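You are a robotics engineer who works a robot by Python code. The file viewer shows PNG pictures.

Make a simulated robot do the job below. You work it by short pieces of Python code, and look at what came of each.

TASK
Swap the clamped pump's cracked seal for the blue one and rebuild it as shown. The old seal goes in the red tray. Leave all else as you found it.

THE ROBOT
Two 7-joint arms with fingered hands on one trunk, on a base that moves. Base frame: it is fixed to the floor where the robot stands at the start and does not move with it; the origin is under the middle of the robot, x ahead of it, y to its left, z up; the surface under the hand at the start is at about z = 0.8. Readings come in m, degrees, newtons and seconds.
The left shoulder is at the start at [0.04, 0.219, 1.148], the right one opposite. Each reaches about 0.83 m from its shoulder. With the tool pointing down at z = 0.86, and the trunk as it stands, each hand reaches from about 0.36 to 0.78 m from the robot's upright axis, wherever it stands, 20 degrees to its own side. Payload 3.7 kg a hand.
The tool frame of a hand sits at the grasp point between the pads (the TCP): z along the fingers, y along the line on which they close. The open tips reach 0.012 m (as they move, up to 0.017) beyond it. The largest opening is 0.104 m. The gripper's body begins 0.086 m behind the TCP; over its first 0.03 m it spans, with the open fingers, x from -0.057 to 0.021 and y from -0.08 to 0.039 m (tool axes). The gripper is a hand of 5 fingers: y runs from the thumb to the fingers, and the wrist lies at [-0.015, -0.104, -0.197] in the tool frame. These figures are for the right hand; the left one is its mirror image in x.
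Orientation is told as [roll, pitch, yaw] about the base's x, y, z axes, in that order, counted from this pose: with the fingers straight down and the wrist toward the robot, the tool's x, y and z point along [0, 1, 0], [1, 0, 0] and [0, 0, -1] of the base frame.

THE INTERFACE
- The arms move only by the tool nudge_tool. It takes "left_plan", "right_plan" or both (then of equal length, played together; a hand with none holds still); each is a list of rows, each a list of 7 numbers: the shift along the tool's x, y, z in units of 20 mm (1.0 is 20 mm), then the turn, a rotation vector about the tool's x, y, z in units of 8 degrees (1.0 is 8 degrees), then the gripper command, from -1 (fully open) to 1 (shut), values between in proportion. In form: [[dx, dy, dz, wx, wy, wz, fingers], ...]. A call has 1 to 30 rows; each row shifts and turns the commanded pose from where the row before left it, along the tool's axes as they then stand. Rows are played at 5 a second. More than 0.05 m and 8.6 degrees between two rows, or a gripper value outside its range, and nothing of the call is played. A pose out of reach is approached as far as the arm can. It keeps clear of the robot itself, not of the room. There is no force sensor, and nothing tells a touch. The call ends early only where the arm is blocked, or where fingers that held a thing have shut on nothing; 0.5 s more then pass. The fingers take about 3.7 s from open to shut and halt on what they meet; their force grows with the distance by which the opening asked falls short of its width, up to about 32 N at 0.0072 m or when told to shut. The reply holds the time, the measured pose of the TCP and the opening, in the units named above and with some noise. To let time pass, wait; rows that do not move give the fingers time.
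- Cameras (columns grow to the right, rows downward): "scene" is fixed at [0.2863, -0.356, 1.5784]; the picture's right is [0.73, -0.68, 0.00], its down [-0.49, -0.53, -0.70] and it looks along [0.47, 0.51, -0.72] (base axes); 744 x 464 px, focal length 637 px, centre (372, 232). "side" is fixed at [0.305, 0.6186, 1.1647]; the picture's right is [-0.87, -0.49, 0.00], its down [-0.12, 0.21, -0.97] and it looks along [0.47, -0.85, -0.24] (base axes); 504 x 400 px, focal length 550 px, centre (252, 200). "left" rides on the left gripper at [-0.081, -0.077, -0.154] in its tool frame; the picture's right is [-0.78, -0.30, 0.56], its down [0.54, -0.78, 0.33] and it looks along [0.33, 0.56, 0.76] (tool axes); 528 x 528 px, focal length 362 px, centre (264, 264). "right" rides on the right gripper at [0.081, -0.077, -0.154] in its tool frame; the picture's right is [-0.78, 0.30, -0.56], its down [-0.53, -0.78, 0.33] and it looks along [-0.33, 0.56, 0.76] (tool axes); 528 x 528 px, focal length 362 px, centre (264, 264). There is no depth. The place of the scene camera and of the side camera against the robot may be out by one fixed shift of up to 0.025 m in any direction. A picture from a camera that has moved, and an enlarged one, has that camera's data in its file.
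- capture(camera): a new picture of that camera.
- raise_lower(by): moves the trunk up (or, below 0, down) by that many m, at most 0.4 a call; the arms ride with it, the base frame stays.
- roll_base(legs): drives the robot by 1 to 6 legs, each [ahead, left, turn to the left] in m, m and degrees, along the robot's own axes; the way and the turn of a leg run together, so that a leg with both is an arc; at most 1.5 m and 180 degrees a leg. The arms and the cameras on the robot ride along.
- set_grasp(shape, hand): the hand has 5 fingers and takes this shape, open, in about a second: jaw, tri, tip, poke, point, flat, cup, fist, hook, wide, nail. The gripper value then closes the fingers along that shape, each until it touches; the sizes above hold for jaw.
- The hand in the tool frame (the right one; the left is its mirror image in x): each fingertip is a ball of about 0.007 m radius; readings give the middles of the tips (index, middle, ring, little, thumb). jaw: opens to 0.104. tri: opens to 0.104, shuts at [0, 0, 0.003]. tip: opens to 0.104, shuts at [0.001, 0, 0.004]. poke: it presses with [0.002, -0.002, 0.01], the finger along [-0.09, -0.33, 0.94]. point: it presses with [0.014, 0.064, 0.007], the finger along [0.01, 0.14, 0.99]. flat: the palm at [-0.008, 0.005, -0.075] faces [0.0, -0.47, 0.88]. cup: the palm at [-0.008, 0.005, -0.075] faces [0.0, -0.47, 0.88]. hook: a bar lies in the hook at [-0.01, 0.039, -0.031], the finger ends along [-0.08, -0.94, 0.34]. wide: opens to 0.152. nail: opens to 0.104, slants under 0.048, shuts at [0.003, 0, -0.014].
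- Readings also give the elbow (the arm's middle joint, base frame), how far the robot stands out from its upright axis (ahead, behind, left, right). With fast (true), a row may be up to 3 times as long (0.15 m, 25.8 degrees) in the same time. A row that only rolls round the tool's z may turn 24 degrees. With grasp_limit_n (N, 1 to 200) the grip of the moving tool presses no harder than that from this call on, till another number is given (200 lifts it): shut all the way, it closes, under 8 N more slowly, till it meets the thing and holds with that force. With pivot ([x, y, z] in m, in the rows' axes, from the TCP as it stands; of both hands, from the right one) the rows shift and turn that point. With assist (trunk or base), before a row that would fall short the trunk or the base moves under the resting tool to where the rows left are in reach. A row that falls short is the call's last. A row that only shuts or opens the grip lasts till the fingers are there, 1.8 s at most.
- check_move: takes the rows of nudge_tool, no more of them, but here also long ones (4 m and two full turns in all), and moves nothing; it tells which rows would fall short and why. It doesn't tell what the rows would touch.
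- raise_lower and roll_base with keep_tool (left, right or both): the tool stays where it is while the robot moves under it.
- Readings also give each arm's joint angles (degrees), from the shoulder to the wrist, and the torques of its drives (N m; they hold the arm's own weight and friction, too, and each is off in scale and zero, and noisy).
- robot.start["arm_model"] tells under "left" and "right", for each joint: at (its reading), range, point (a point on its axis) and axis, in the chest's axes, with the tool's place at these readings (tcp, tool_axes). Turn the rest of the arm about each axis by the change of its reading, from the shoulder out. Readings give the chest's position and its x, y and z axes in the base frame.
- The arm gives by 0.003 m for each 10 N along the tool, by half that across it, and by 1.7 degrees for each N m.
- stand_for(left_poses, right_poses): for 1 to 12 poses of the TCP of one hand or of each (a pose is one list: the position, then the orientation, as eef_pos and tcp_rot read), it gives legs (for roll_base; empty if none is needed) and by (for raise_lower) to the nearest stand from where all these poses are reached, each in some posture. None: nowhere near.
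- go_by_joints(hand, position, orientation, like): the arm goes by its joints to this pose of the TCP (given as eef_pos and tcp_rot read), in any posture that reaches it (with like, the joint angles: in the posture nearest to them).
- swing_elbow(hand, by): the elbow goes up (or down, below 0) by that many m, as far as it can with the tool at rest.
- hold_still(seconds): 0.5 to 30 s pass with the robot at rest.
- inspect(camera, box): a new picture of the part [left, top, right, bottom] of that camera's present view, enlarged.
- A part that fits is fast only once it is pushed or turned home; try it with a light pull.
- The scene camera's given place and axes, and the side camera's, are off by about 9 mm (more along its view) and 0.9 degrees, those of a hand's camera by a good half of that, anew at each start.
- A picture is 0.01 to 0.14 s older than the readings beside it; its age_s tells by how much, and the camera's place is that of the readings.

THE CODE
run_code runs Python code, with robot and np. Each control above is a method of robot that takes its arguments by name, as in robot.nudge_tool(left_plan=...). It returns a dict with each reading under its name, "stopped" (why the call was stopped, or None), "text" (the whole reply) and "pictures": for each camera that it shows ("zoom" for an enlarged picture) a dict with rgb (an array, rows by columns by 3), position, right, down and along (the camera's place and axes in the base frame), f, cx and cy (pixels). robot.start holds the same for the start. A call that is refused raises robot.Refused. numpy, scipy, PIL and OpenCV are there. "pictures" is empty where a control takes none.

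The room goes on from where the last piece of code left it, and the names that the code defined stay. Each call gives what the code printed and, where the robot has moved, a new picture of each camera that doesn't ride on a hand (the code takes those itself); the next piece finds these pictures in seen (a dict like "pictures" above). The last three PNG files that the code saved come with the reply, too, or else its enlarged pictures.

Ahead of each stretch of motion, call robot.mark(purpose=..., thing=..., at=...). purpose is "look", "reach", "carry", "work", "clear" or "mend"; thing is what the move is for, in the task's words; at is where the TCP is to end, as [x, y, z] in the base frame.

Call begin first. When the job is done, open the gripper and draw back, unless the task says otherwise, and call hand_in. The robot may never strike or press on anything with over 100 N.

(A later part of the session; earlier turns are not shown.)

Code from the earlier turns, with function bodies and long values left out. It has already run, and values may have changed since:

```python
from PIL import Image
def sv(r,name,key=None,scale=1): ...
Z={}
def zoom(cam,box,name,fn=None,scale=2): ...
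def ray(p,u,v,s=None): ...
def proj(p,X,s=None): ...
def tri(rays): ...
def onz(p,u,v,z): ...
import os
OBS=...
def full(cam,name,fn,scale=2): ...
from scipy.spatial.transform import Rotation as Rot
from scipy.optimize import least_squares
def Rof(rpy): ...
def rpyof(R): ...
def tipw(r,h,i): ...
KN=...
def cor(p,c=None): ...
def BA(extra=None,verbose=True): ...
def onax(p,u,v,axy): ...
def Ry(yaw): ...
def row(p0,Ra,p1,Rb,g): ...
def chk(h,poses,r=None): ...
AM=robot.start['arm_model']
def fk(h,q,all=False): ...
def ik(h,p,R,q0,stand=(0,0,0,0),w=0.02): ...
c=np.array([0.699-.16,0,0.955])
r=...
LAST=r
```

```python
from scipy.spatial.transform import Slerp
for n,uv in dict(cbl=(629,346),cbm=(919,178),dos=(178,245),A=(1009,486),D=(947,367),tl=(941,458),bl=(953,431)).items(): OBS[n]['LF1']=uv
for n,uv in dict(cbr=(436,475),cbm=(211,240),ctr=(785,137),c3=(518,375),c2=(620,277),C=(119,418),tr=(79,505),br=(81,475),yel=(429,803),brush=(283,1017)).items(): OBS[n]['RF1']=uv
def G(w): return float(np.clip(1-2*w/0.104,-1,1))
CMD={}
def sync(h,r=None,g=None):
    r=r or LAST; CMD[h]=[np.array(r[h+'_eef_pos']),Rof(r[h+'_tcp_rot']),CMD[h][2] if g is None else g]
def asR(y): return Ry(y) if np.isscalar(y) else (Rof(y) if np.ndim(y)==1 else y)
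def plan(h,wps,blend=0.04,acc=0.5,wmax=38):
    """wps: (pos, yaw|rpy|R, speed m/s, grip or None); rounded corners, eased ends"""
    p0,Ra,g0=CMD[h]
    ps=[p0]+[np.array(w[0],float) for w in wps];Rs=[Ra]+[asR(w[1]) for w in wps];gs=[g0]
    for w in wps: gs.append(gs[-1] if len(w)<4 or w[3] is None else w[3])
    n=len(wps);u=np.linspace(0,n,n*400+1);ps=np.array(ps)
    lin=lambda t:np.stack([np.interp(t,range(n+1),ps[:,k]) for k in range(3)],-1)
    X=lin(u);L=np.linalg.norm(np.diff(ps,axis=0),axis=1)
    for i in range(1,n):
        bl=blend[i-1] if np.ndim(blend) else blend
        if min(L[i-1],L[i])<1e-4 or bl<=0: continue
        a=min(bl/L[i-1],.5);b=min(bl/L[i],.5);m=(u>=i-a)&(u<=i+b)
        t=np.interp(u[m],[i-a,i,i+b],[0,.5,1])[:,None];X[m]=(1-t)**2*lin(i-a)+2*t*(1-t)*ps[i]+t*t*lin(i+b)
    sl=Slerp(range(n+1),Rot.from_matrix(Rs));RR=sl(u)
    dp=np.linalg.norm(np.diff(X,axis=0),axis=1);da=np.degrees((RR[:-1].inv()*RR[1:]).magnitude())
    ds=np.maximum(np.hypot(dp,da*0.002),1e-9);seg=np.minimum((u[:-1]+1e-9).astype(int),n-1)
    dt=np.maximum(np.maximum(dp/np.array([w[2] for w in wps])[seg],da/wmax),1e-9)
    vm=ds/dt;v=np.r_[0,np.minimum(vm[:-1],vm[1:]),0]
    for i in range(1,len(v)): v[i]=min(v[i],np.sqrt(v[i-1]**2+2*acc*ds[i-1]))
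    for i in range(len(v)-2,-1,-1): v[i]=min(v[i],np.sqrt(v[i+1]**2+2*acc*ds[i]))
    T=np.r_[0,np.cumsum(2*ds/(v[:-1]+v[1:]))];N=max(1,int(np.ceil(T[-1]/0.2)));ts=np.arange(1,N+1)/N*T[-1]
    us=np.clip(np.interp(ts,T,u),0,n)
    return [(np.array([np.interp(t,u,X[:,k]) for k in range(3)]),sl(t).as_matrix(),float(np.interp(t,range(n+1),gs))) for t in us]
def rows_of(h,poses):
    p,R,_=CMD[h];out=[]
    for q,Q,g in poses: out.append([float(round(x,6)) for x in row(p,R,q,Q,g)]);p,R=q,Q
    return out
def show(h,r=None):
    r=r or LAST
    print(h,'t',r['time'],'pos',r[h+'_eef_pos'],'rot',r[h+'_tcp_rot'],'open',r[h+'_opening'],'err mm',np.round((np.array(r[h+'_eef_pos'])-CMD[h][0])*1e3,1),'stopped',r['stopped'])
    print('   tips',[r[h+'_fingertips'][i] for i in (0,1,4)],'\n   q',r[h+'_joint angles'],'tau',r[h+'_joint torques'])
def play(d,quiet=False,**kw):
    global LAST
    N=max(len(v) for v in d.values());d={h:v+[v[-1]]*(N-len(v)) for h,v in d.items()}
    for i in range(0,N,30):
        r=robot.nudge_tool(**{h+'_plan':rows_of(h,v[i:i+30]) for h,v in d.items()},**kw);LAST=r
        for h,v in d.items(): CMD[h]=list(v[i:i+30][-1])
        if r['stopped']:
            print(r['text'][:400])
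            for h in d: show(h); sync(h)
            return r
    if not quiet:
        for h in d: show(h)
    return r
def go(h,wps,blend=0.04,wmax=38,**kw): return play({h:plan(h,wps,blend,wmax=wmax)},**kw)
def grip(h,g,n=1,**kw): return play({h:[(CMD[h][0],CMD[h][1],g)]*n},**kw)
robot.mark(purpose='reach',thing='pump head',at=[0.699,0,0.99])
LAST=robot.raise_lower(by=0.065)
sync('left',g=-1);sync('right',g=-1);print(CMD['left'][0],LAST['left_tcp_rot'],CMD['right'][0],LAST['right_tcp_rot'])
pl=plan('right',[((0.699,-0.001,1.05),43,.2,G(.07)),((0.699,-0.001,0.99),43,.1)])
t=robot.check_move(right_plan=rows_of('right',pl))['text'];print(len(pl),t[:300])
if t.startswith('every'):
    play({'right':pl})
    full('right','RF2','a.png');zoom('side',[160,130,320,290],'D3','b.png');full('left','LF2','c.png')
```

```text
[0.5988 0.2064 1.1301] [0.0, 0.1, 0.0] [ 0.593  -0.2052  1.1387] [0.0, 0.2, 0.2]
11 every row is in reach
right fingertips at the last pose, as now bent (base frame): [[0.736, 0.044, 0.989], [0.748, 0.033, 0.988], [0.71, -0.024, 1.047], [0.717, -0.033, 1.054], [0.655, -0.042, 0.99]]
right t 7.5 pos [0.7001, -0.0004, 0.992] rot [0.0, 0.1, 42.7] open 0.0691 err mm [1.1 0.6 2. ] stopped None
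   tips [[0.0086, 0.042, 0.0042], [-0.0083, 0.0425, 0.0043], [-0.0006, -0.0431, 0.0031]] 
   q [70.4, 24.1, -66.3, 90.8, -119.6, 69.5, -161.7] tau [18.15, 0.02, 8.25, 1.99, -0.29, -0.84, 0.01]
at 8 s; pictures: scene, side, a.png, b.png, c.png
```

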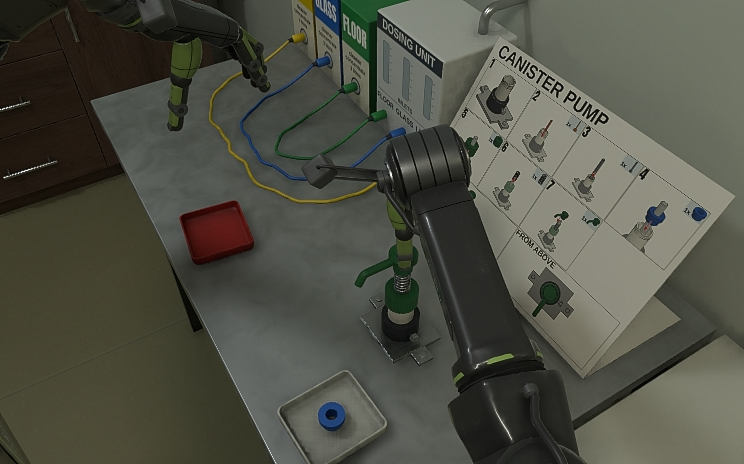

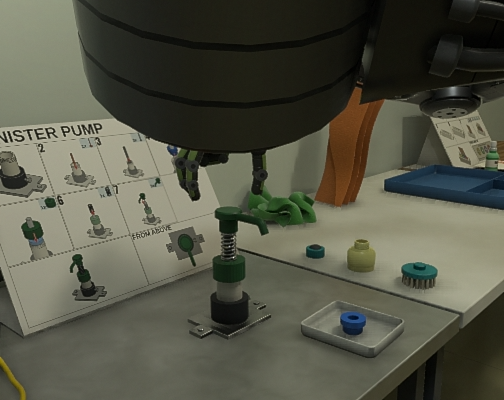

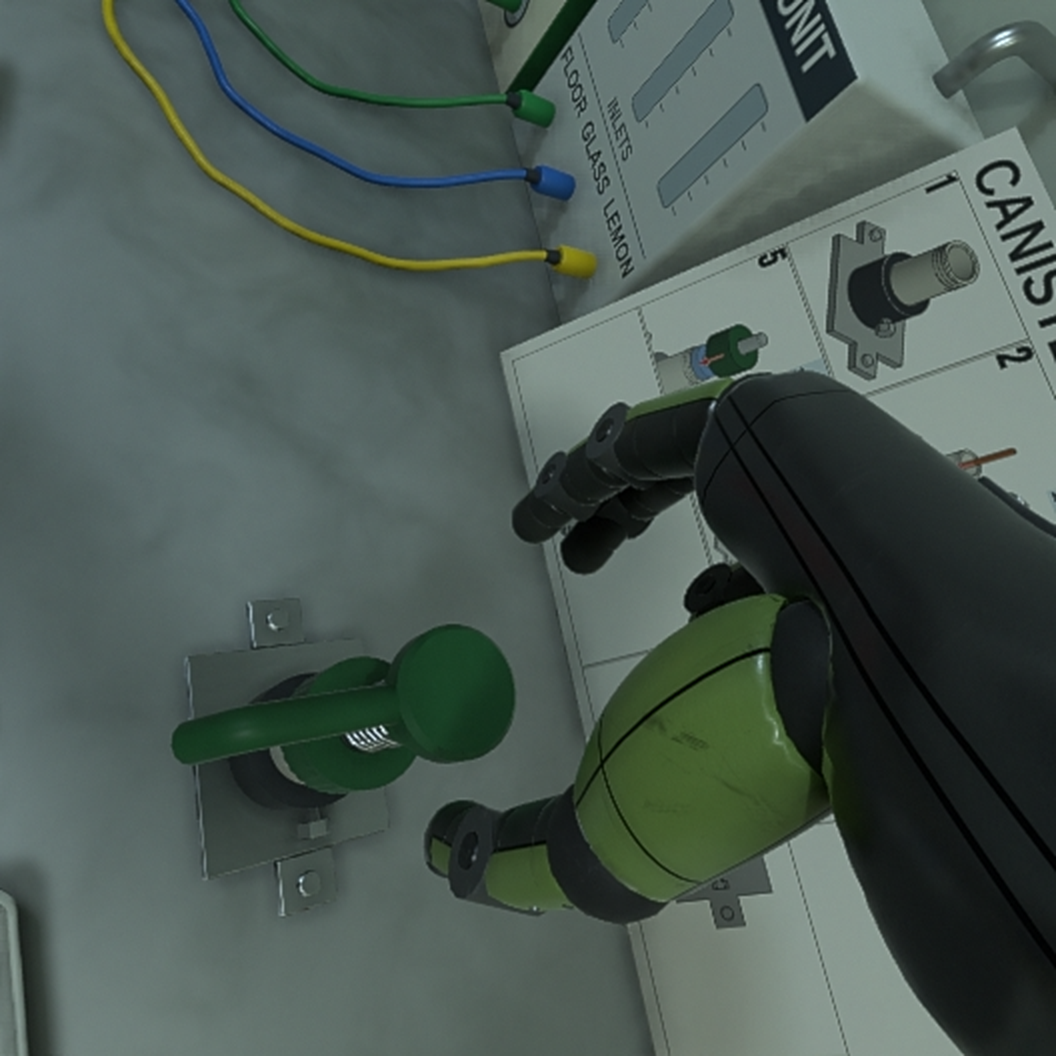

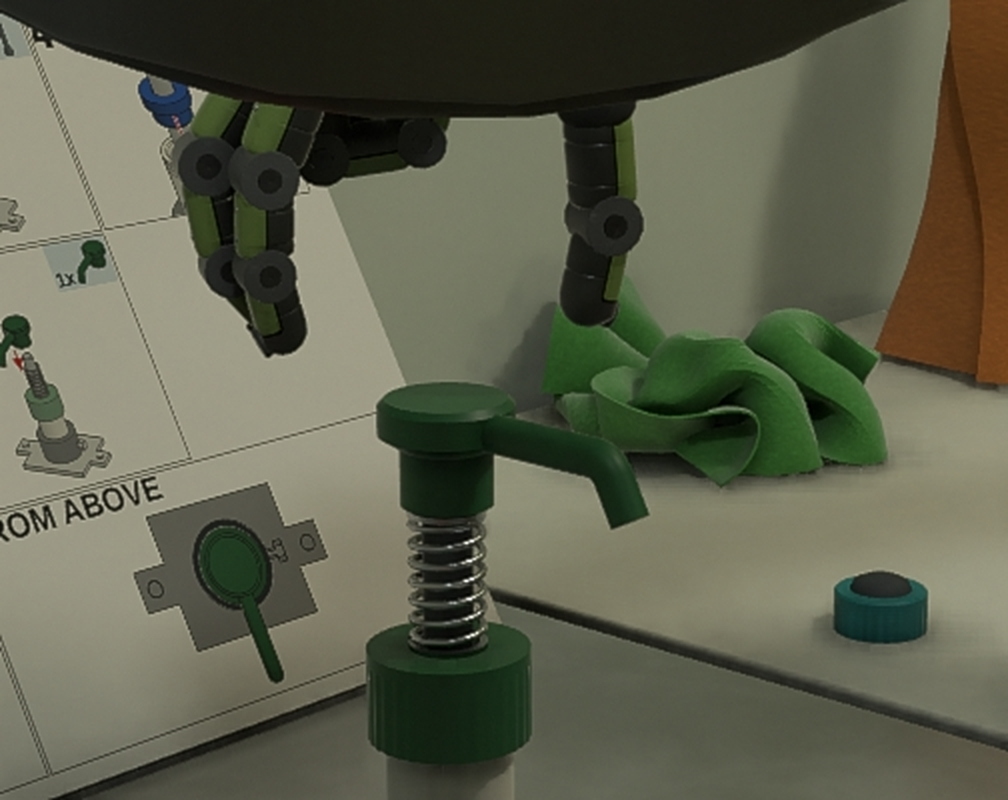

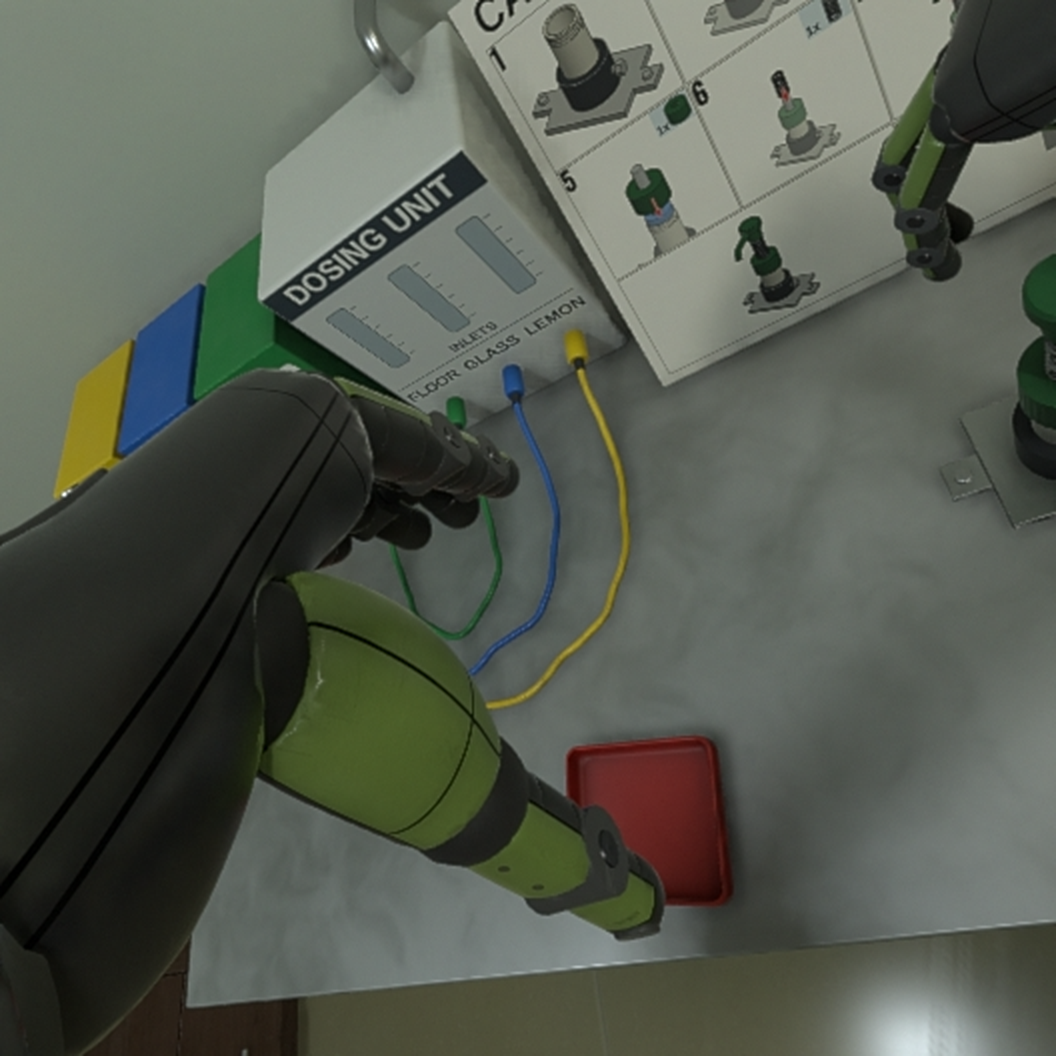

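```python
from PIL import ImageDraw
for n,uv in dict(A=(187,657),B=(204,879),C=(388,828),D=(359,640),bl=(276,620),br=(309,884),tl=(248,602),tr=(281,915),cbl=(499,353),cbm=(583,665)).items(): OBS[n]['RF2']=uv
for n,uv in dict(cbl=(664,387),dos=(257,298),A=(1014,527),D=(960,418),tl=(951,501),bl=(964,476)).items(): OBS[n]['LF2']=uv
r=LAST
KN=[(a,b,c,.003) for a,b,c,d in KN]
KN+=[('RF2',(535,520),tipw(r,'right',0),.001),('RF2',(585,549),tipw(r,'right',1),.001),('D3',(281,329),tipw(r,'right',0),.001),('D3',(586,300),tipw(r,'right',4),.001),('LF2',(941,260),tipw(r,'right',0),.001),('LF2',(955,222),tipw(r,'right',1),.001)]
P=BA();ax=(P['A']+P['B']+P['C']+P['D'])/4;print(ax,P['blue'],P['tfr'])
def ov(name,fn,circles=(),balls=(),pts=(),gain=1.0):
    p=Z[name];q=cor(p);s=p['scale'];im=Image.fromarray((255*(p['rgb']/255.)**(1/gain)).astype('uint8'));im=im.resize((int(im.width*s),int(im.height*s)),Image.LANCZOS);d=ImageDraw.Draw(im)
    for c,rad in circles:
        a=np.linspace(0,2*np.pi,60);uv=proj(q,np.array(c)+rad*np.c_[np.cos(a),np.sin(a),0*a])
        for x,y in uv: d.ellipse([x-1,y-1,x+1,y+1],fill=(255,0,0))
    for c in balls:
        x,y=proj(q,c);rr=.007*q['f']*s/((c-q['position'])@q['along']);d.ellipse([x-rr,y-rr,x+rr,y+rr],outline=(0,255,255))
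    for c in pts:
        x,y=proj(q,c);d.line([x-6,y,x+6,y],fill=(255,255,0));d.line([x,y-6,x,y+6],fill=(255,255,0))
    im.save(fn)
def tips(h): return [tipw(LAST,h,i) for i in (0,1,4)]
dz=ax[2]-.8031
cs=[((ax[0],ax[1],z+dz),rad) for z,rad in [(.9583,.019),(.9315,.013),(.8895,.023),(.833,.027)]]
zoom('right',[150,230,370,450],'R2');ov('R2','a.png',cs,tips('right'),gain=1.5)
ov('D3','b.png',cs,tips('right'),gain=1.5)
zoom('scene',[330,210,470,330],'S2',scale=1.5);ov('S2','c.png',cs,tips('right'),gain=1.5);os.remove('z.png')
```

```text
tl LF2 [ 3.5489 -1.2559]
tr RF1 [-0.6422 -4.0288]
cbm LF1 [2.707  1.2586]
cbm RF2 [-1.1276  2.6399]
dos SF [ 0.3153 -4.7525]
dos LF [-5.1445 -1.5985]
dos LF1 [2.3865 2.7551]
kn SF [ 0.0047 -0.0012]
kn DF [-0.0041  0.0028]
kn LF [-0.0035 -0.0064]
kn SF [-0.0012  0.0023]
kn LF [-0.0015 -0.0022]
kn DF [-0.0012  0.002 ]
kn RF [-0.0003 -0.0059]
kn RF [0.0001 0.0002]
kn RF2 [0.0011 0.0001]
kn RF2 [-0.0004  0.0003]
kn D3 [ 0.0006 -0.0006]
kn D3 [ 0.0001 -0.0005]
kn LF2 [0.0011 0.0003]
kn LF2 [-0.0005  0.0021]
scene [0.0132 0.014  0.0117] [0.0021 0.5897 0.6408]
side [-0.0027  0.0087  0.0071] [ 0.0909 -0.4352 -0.0165]
left [-0.0009  0.0062 -0.0023] [ 0.004  -0.2196  0.0727]
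right [ 0.0014 -0.0002  0.005 ] [-0.4536  0.2279  0.3259]
[ 0.6971 -0.0019  0.8043] [ 0.5283 -0.0472  0.824 ] [ 0.4127 -0.1797  0.7983]
at 8 s; pictures: a.png, b.png, c.png
```

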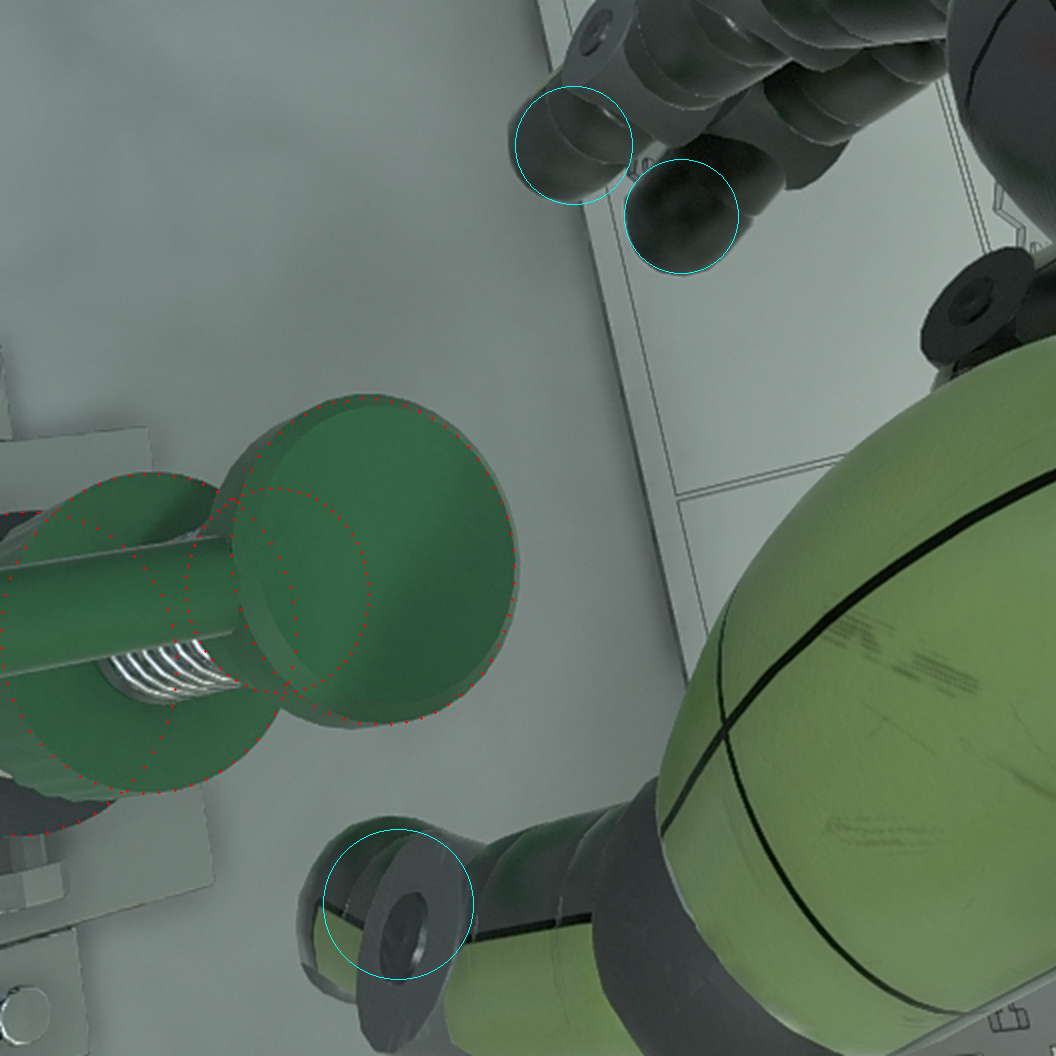

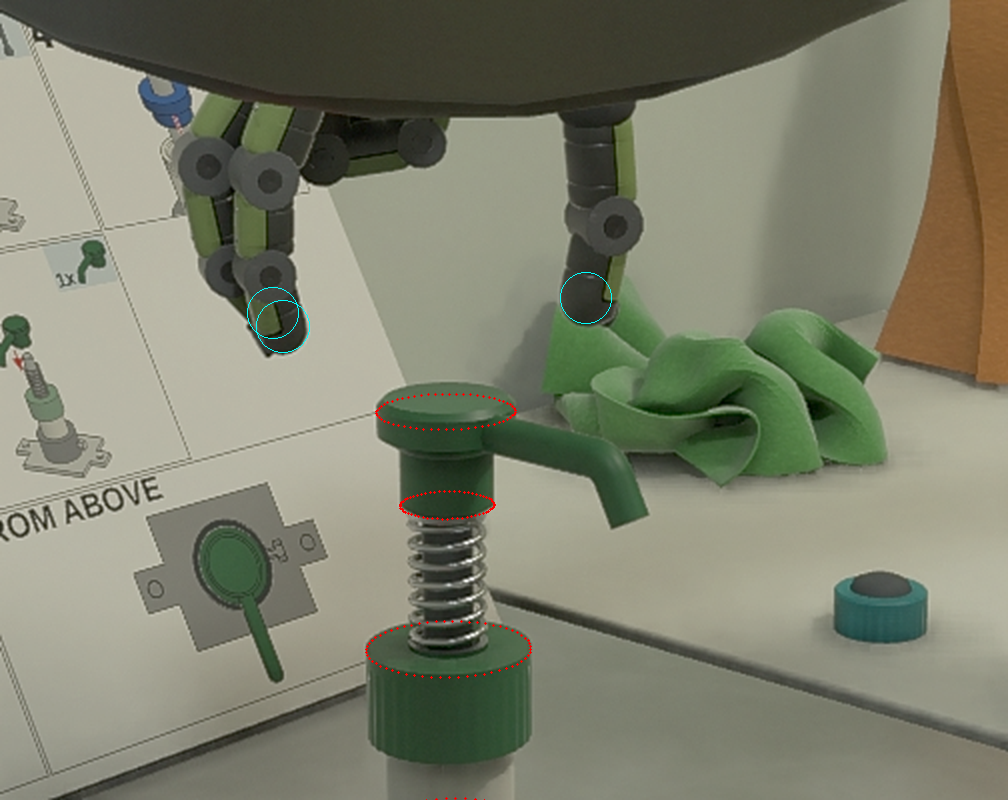

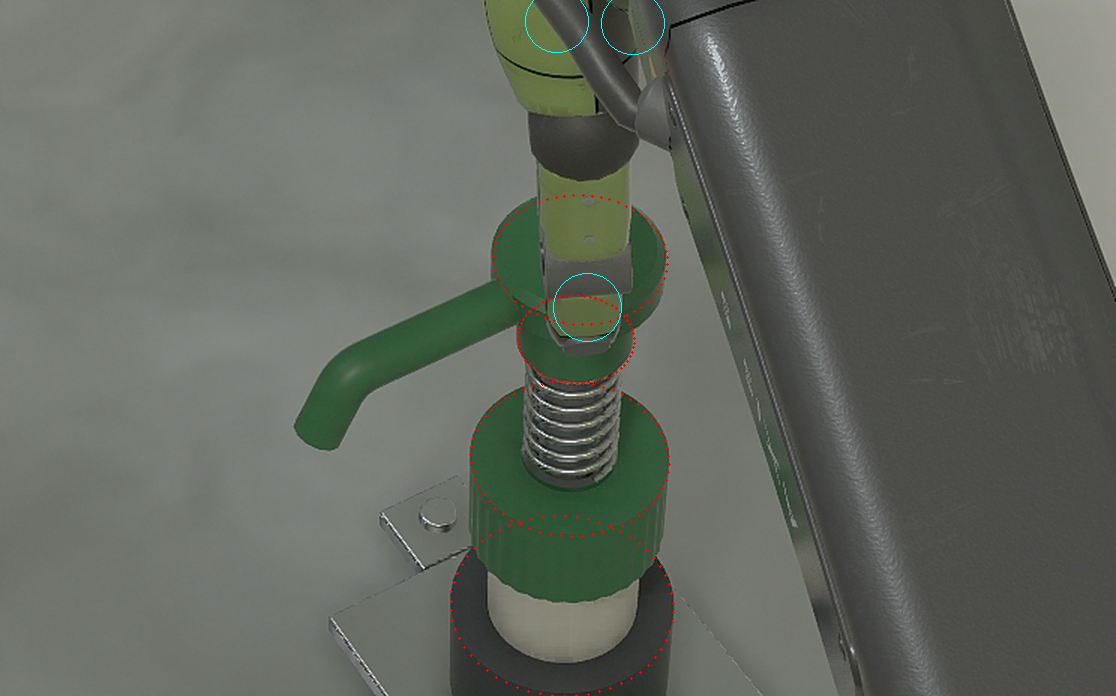

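```python
AX=ax[:2].copy()
def A(z,d=(0,0)): return np.array([AX[0]+d[0],AX[1]+d[1],z])
CMD['right'][0]=np.array([0.6999,-0.0005,0.9917])
robot.mark(purpose='reach',thing='pump head',at=list(A(0.959)))
go('right',[(A(0.959),43,.06,G(.052))])
grip('right',1,2,grasp_limit_n=25)
BOXD=[185,185,285,265]
def look(h,n,cs=(),bd=BOXD,bs=[330,210,470,330],bh=None,gain=1.5,balls=True):
    bh=bh or ([160,220,380,440] if h=='right' else [148,220,368,440]);b=tips(h) if balls else ()
    zoom(h,bh,'H'+n,'a.png');ov('H'+n,'a.png',cs,b,gain=gain)
    zoom('side',bd,'D'+n,'b.png');ov('D'+n,'b.png',cs,b,gain=gain)
    zoom('scene',bs,'S'+n,'c.png',scale=1.5);ov('S'+n,'c.png',cs,b,gain=gain)
look('right','4',cs)
```

```text
right t 8.8 pos [0.6952, -0.0012, 0.9583] rot [0.0, 0.1, 42.7] open 0.0513 err mm [-1.9  0.7 -0.7] stopped None
   tips [[0.0092, 0.0326, 0.0044], [-0.009, 0.0328, 0.0046], [-0.0002, -0.0329, 0.0035]] 
   q [66.4, 24.6, -66.8, 91.2, -122.7, 67.0, -161.9] tau [17.69, -0.92, 8.01, 2.06, -0.34, -0.89, 0.0]
right t 10.7 pos [0.695, -0.0015, 0.9583] rot [0.1, 0.0, 42.7] open 0.0303 err mm [-2.1  0.4 -0.7] stopped None
   tips [[0.009, 0.0221, 0.0043], [-0.0091, 0.0218, 0.0027], [0.0009, -0.0231, 0.003]] 
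   q [66.4, 24.7, -66.8, 91.3, -122.7, 66.9, -161.9] tau [17.29, 0.02, 8.03, 1.97, -0.35, -0.76, -0.03]
at 11 s; pictures: scene, side, a.png, b.png, c.png
```

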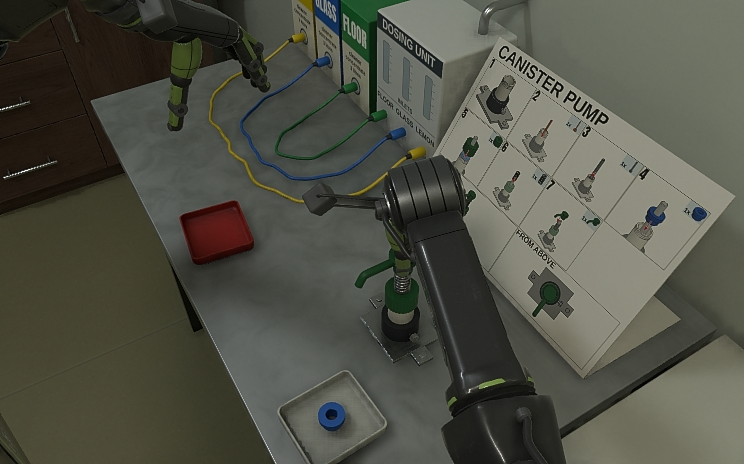

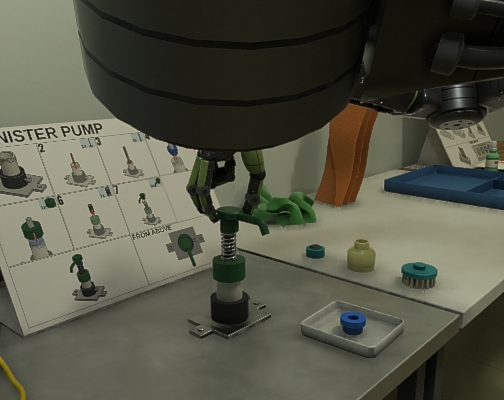

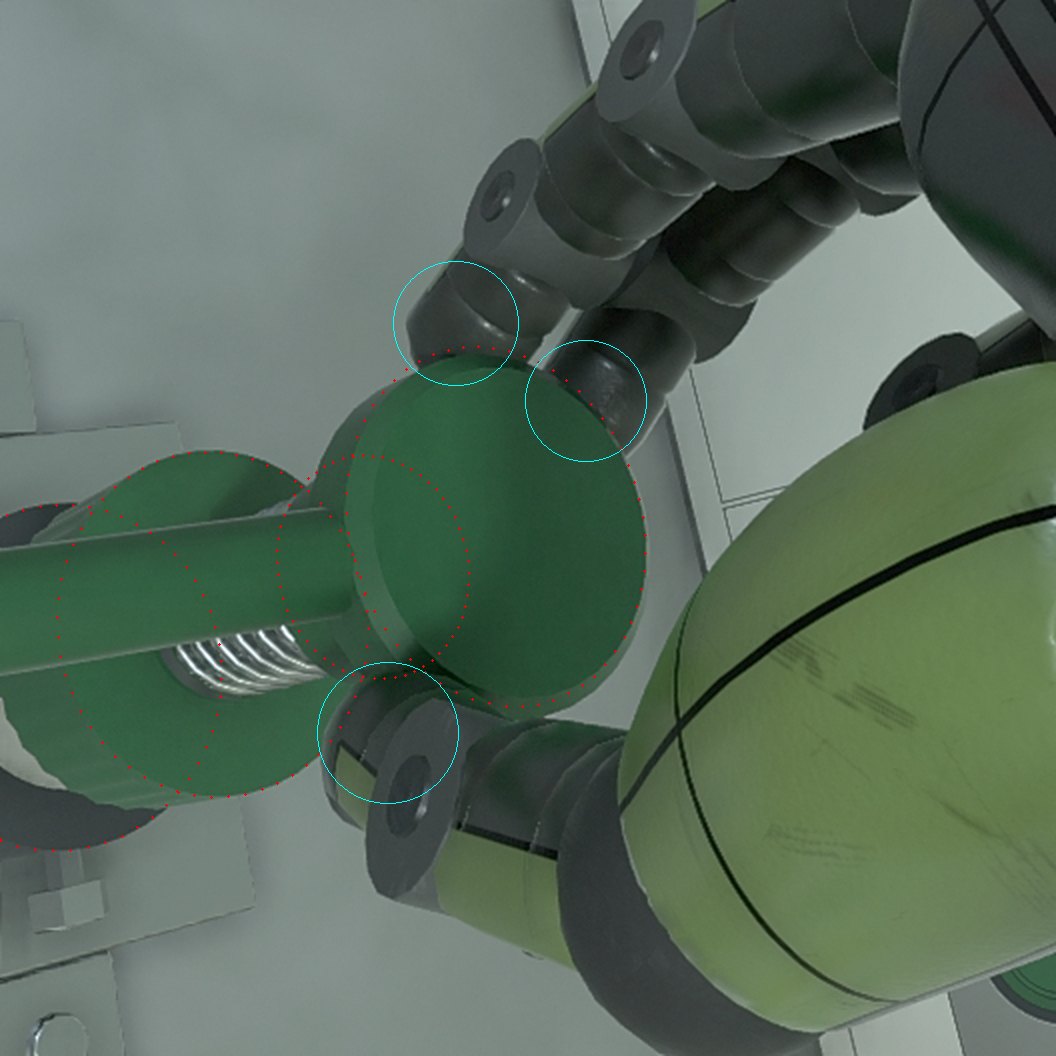

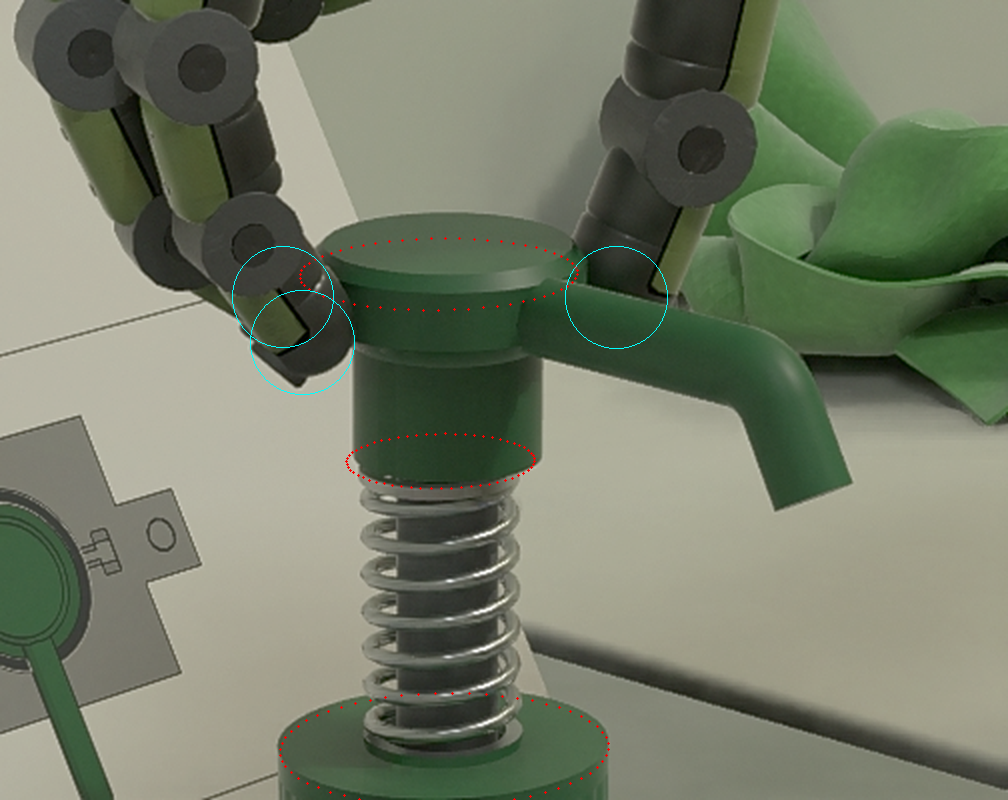

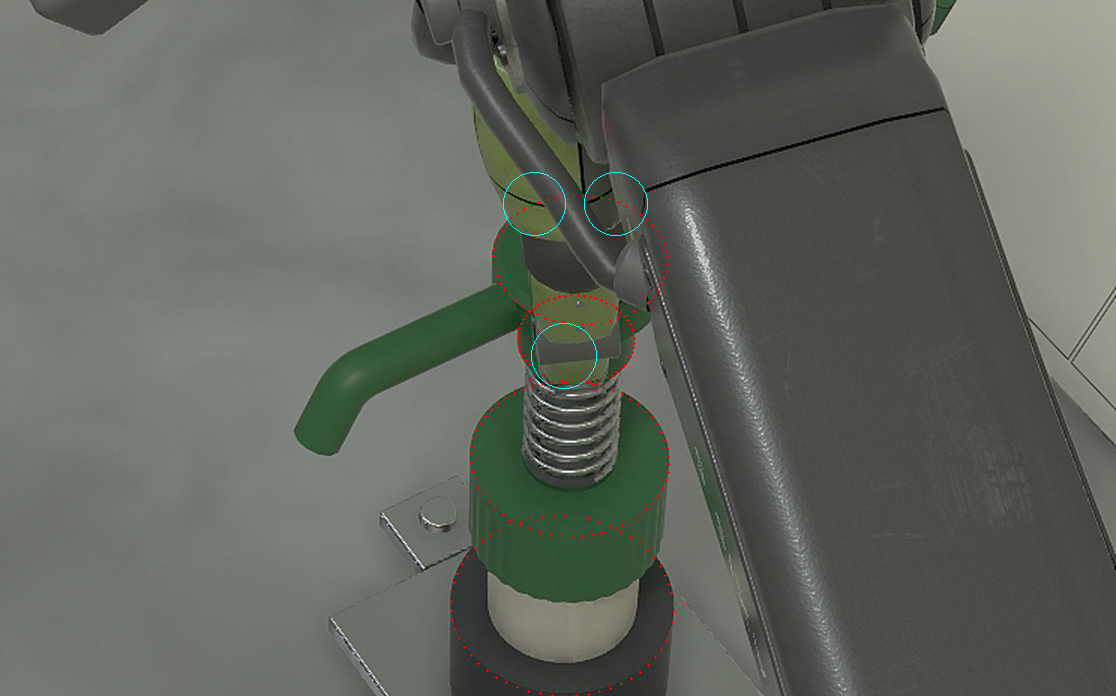

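```python
HEAD_POSE=[CMD['right'][0].copy(),CMD['right'][1].copy()]
robot.mark(purpose='work',thing='pump head',at=list(A(0.989)))
go('right',[(A(0.989),43,.02)])
look('right','5',cs,bd=[180,165,290,265],bs=[330,200,470,320])
```

```text
right t 12.6 pos [0.6968, -0.0029, 0.989] rot [0.1, 0.1, 42.7] open 0.0303 err mm [-0.3 -1.   0. ] stopped None
   tips [[0.0084, 0.0215, 0.0039], [-0.0091, 0.0218, 0.0027], [0.0009, -0.0231, 0.003]] 
   q [69.5, 24.6, -65.7, 91.8, -120.2, 69.9, -161.5] tau [18.17, -1.07, 8.53, 1.71, -0.35, -1.02, -0.07]
at 13 s; pictures: scene, side, a.png, b.png, c.png
```

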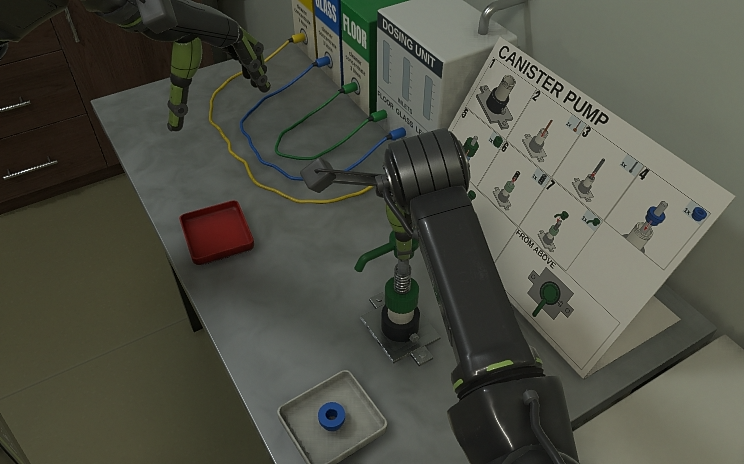

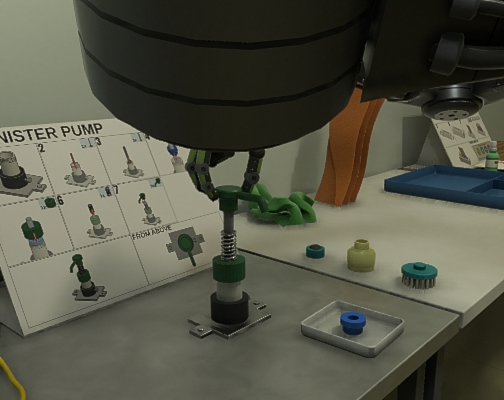

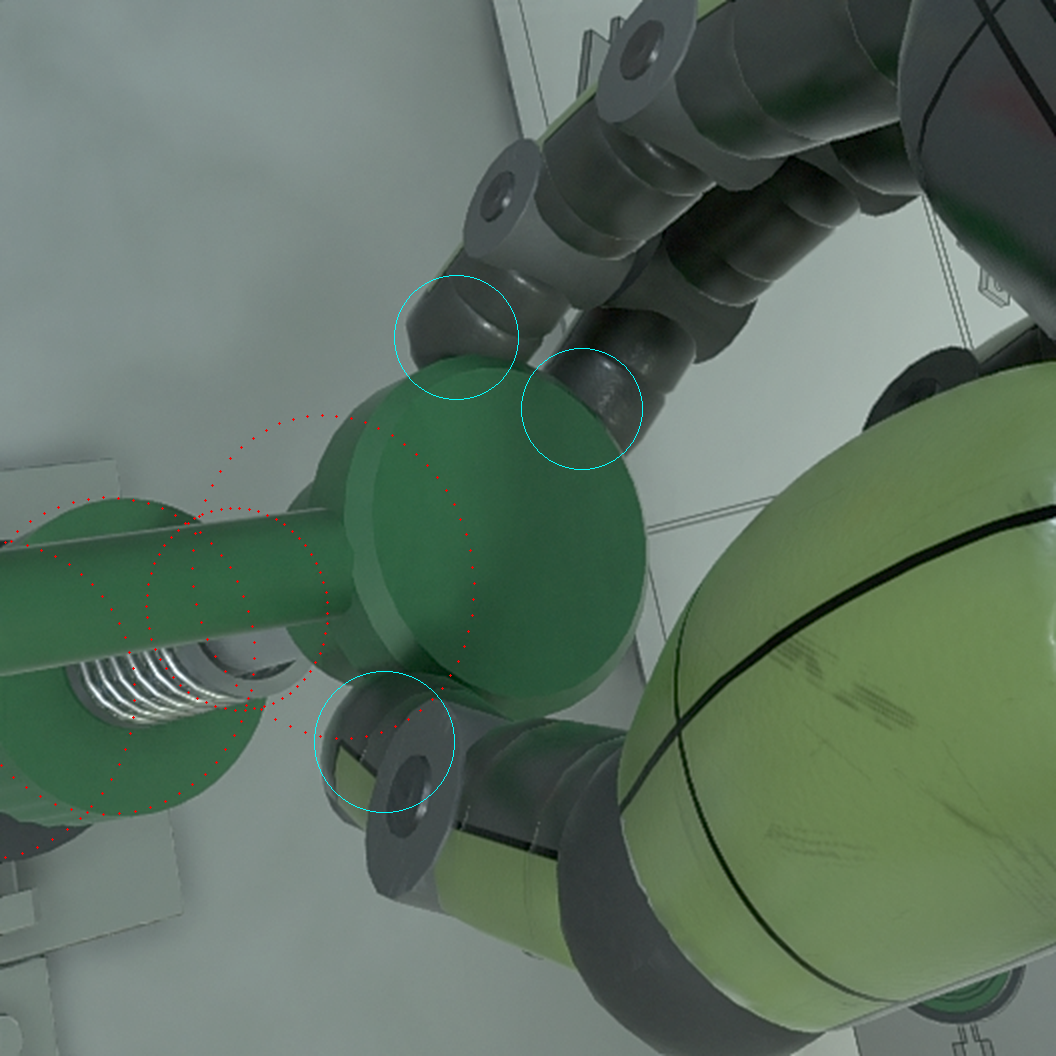

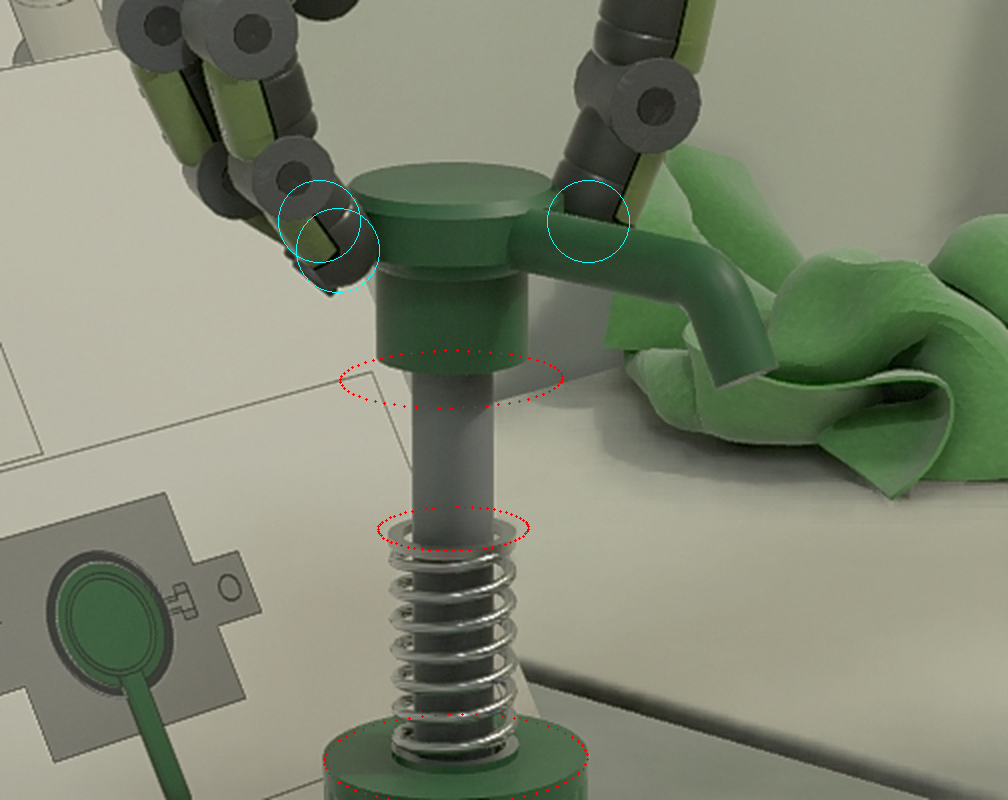

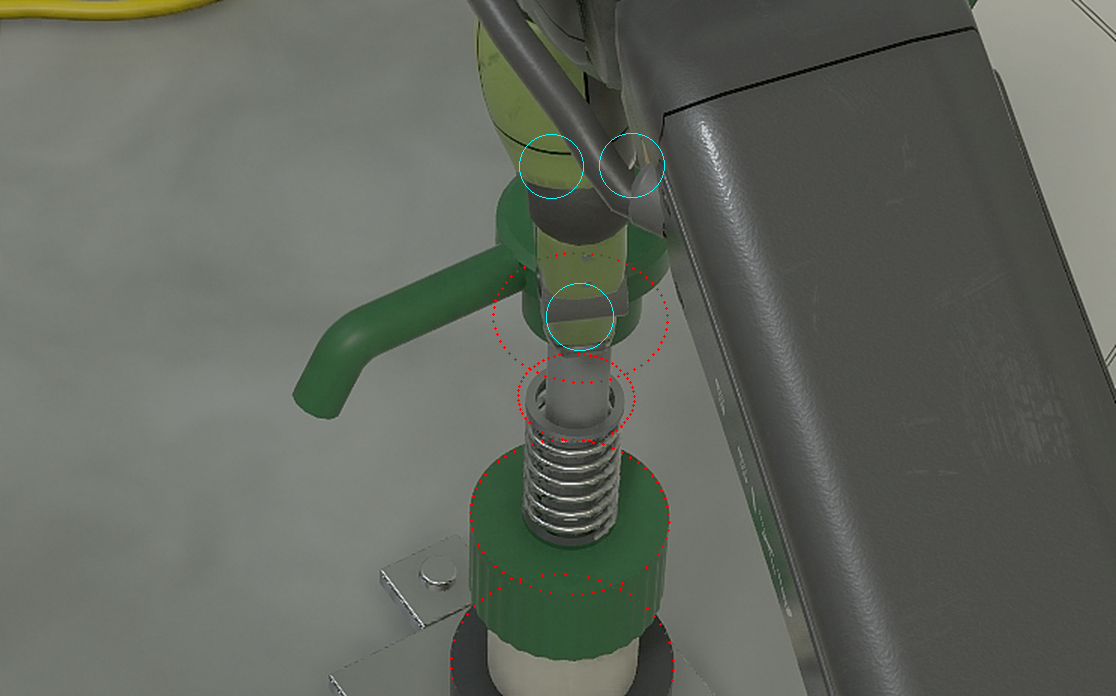

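```python
robot.mark(purpose='work',thing='pump head',at=list(A(1.003)))
go('right',[(A(1.003),43,.02)])
look('right','6',(),bd=[180,155,290,265],bs=[330,200,470,320])
```

```text
right t 14.4 pos [0.6949, -0.0016, 1.0032] rot [0.0, 0.0, 42.8] open 0.0273 err mm [-2.2  0.3  0.2] stopped None
   tips [[0.0084, 0.0215, 0.0039], [-0.0104, 0.0219, 0.0035], [0.0009, -0.0231, 0.003]] 
   q [71.0, 24.4, -65.2, 91.9, -119.1, 71.1, -161.4] tau [17.45, 0.25, 8.18, 1.96, -0.45, -0.85, 0.04]
at 14 s; pictures: scene, side, a.png, b.png, c.png
```

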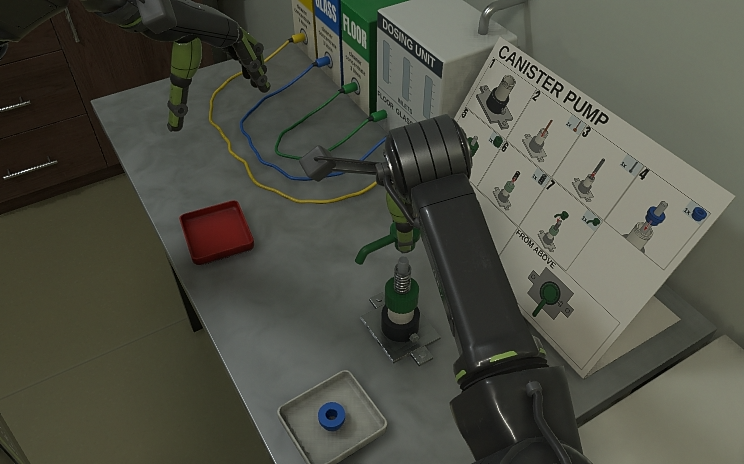

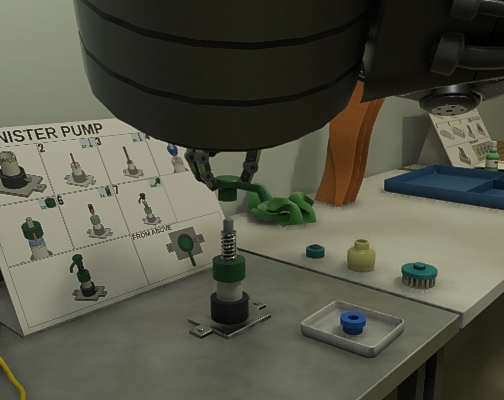

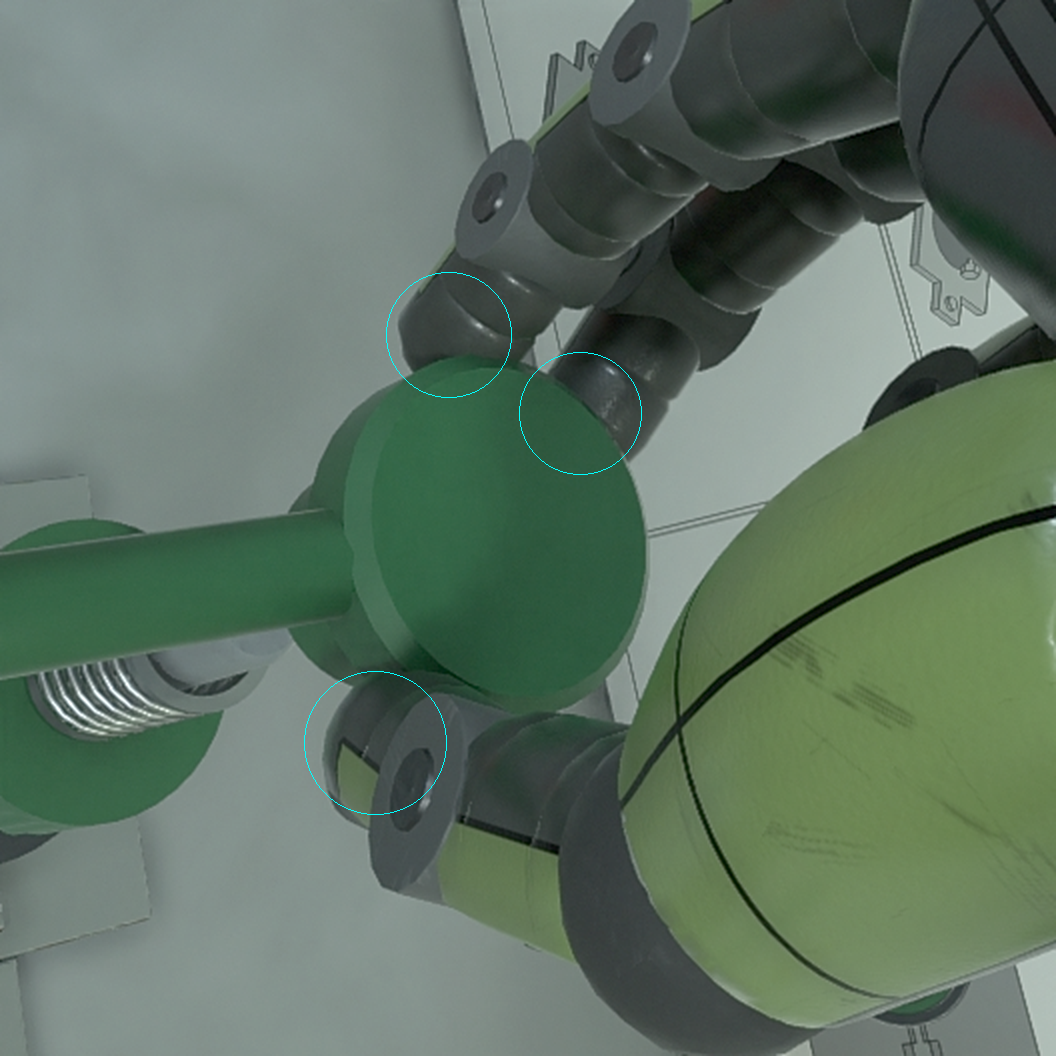

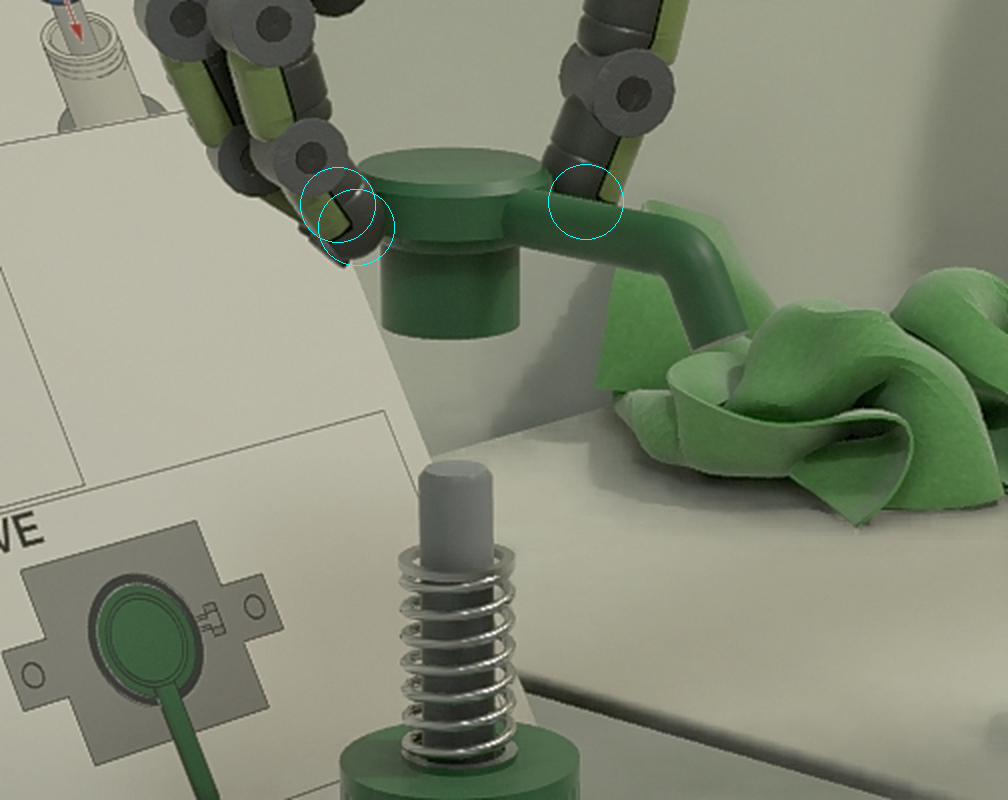

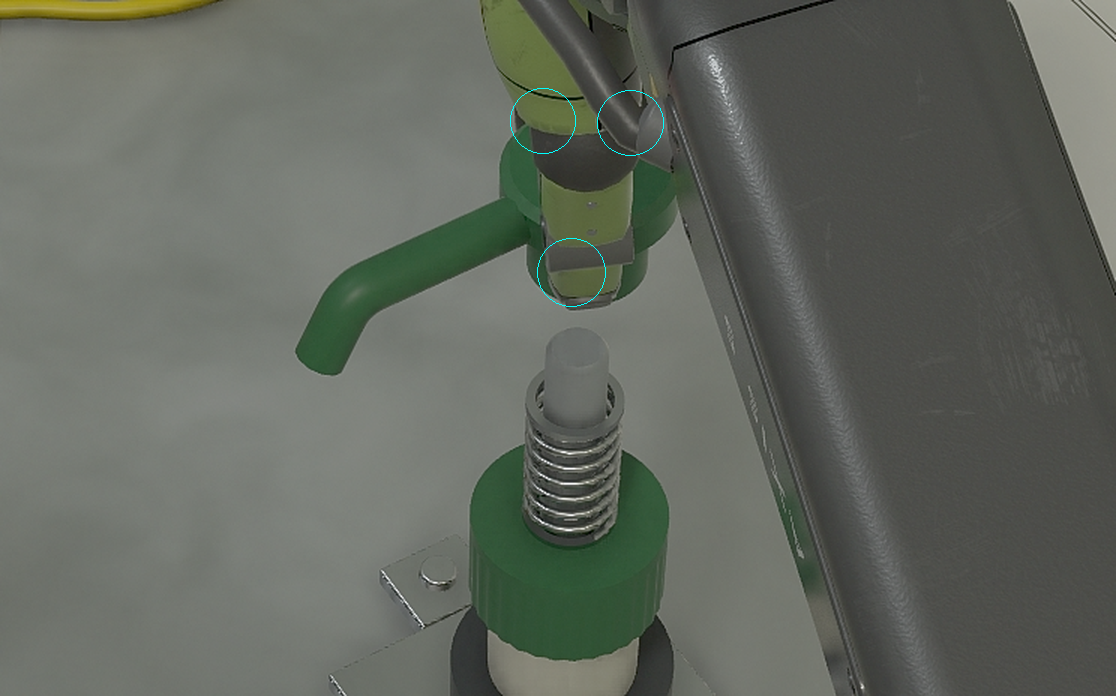

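```python
robot.mark(purpose='reach',thing='spring',at=list(A(0.925)))
LAST=robot.set_grasp(shape='tri',hand='left')
PARK=np.array([0.68,-0.26,0.98])
pr=plan('right',[(PARK,43,.17)])
pl=plan('left',[(A(1.02),-20,.15,G(.05)),(A(0.965),-20,.1,G(.045))])
print(len(pr),len(pl))
play({'right':pr,'left':pl})
csr=[(A(.8907),.023),(A(.932),.011),(A(.948),.007)]
look('left','7',csr,bd=[180,175,290,275],bs=[330,200,470,320])
full('left','LF3','z.png');os.remove('z.png')
```

```text
10 13
right t 18.0 pos [0.6848, -0.1568, 0.9892] rot [0.1, -0.1, 43.0] open 0.0273 err mm [  4.8 103.2   9.2] stopped None
   tips [[0.0084, 0.0215, 0.0039], [-0.0104, 0.0219, 0.0035], [0.0009, -0.0231, 0.003]] 
   q [101.0, 49.7, -109.5, 99.3, -89.2, 41.0, -172.7] tau [15.13, -1.42, 8.91, -1.07, -0.16, -0.94, -0.03]
left t 18.0 pos [0.6546, 0.0871, 1.0676] rot [0.0, 0.1, -11.7] open 0.074 err mm [-42.5  89.  102.6] stopped None
   tips [[-0.009, 0.0434, 0.0037], [0.0084, 0.0427, 0.0041], [-0.0001, -0.044, 0.0021]] 
   q [76.3, 31.4, -62.7, 110.4, 52.9, -93.5, 55.9] tau [14.64, 1.24, 7.22, 0.44, -0.52, 0.37, 0.01]
at 18 s; pictures: scene, side, a.png, b.png, c.png
```

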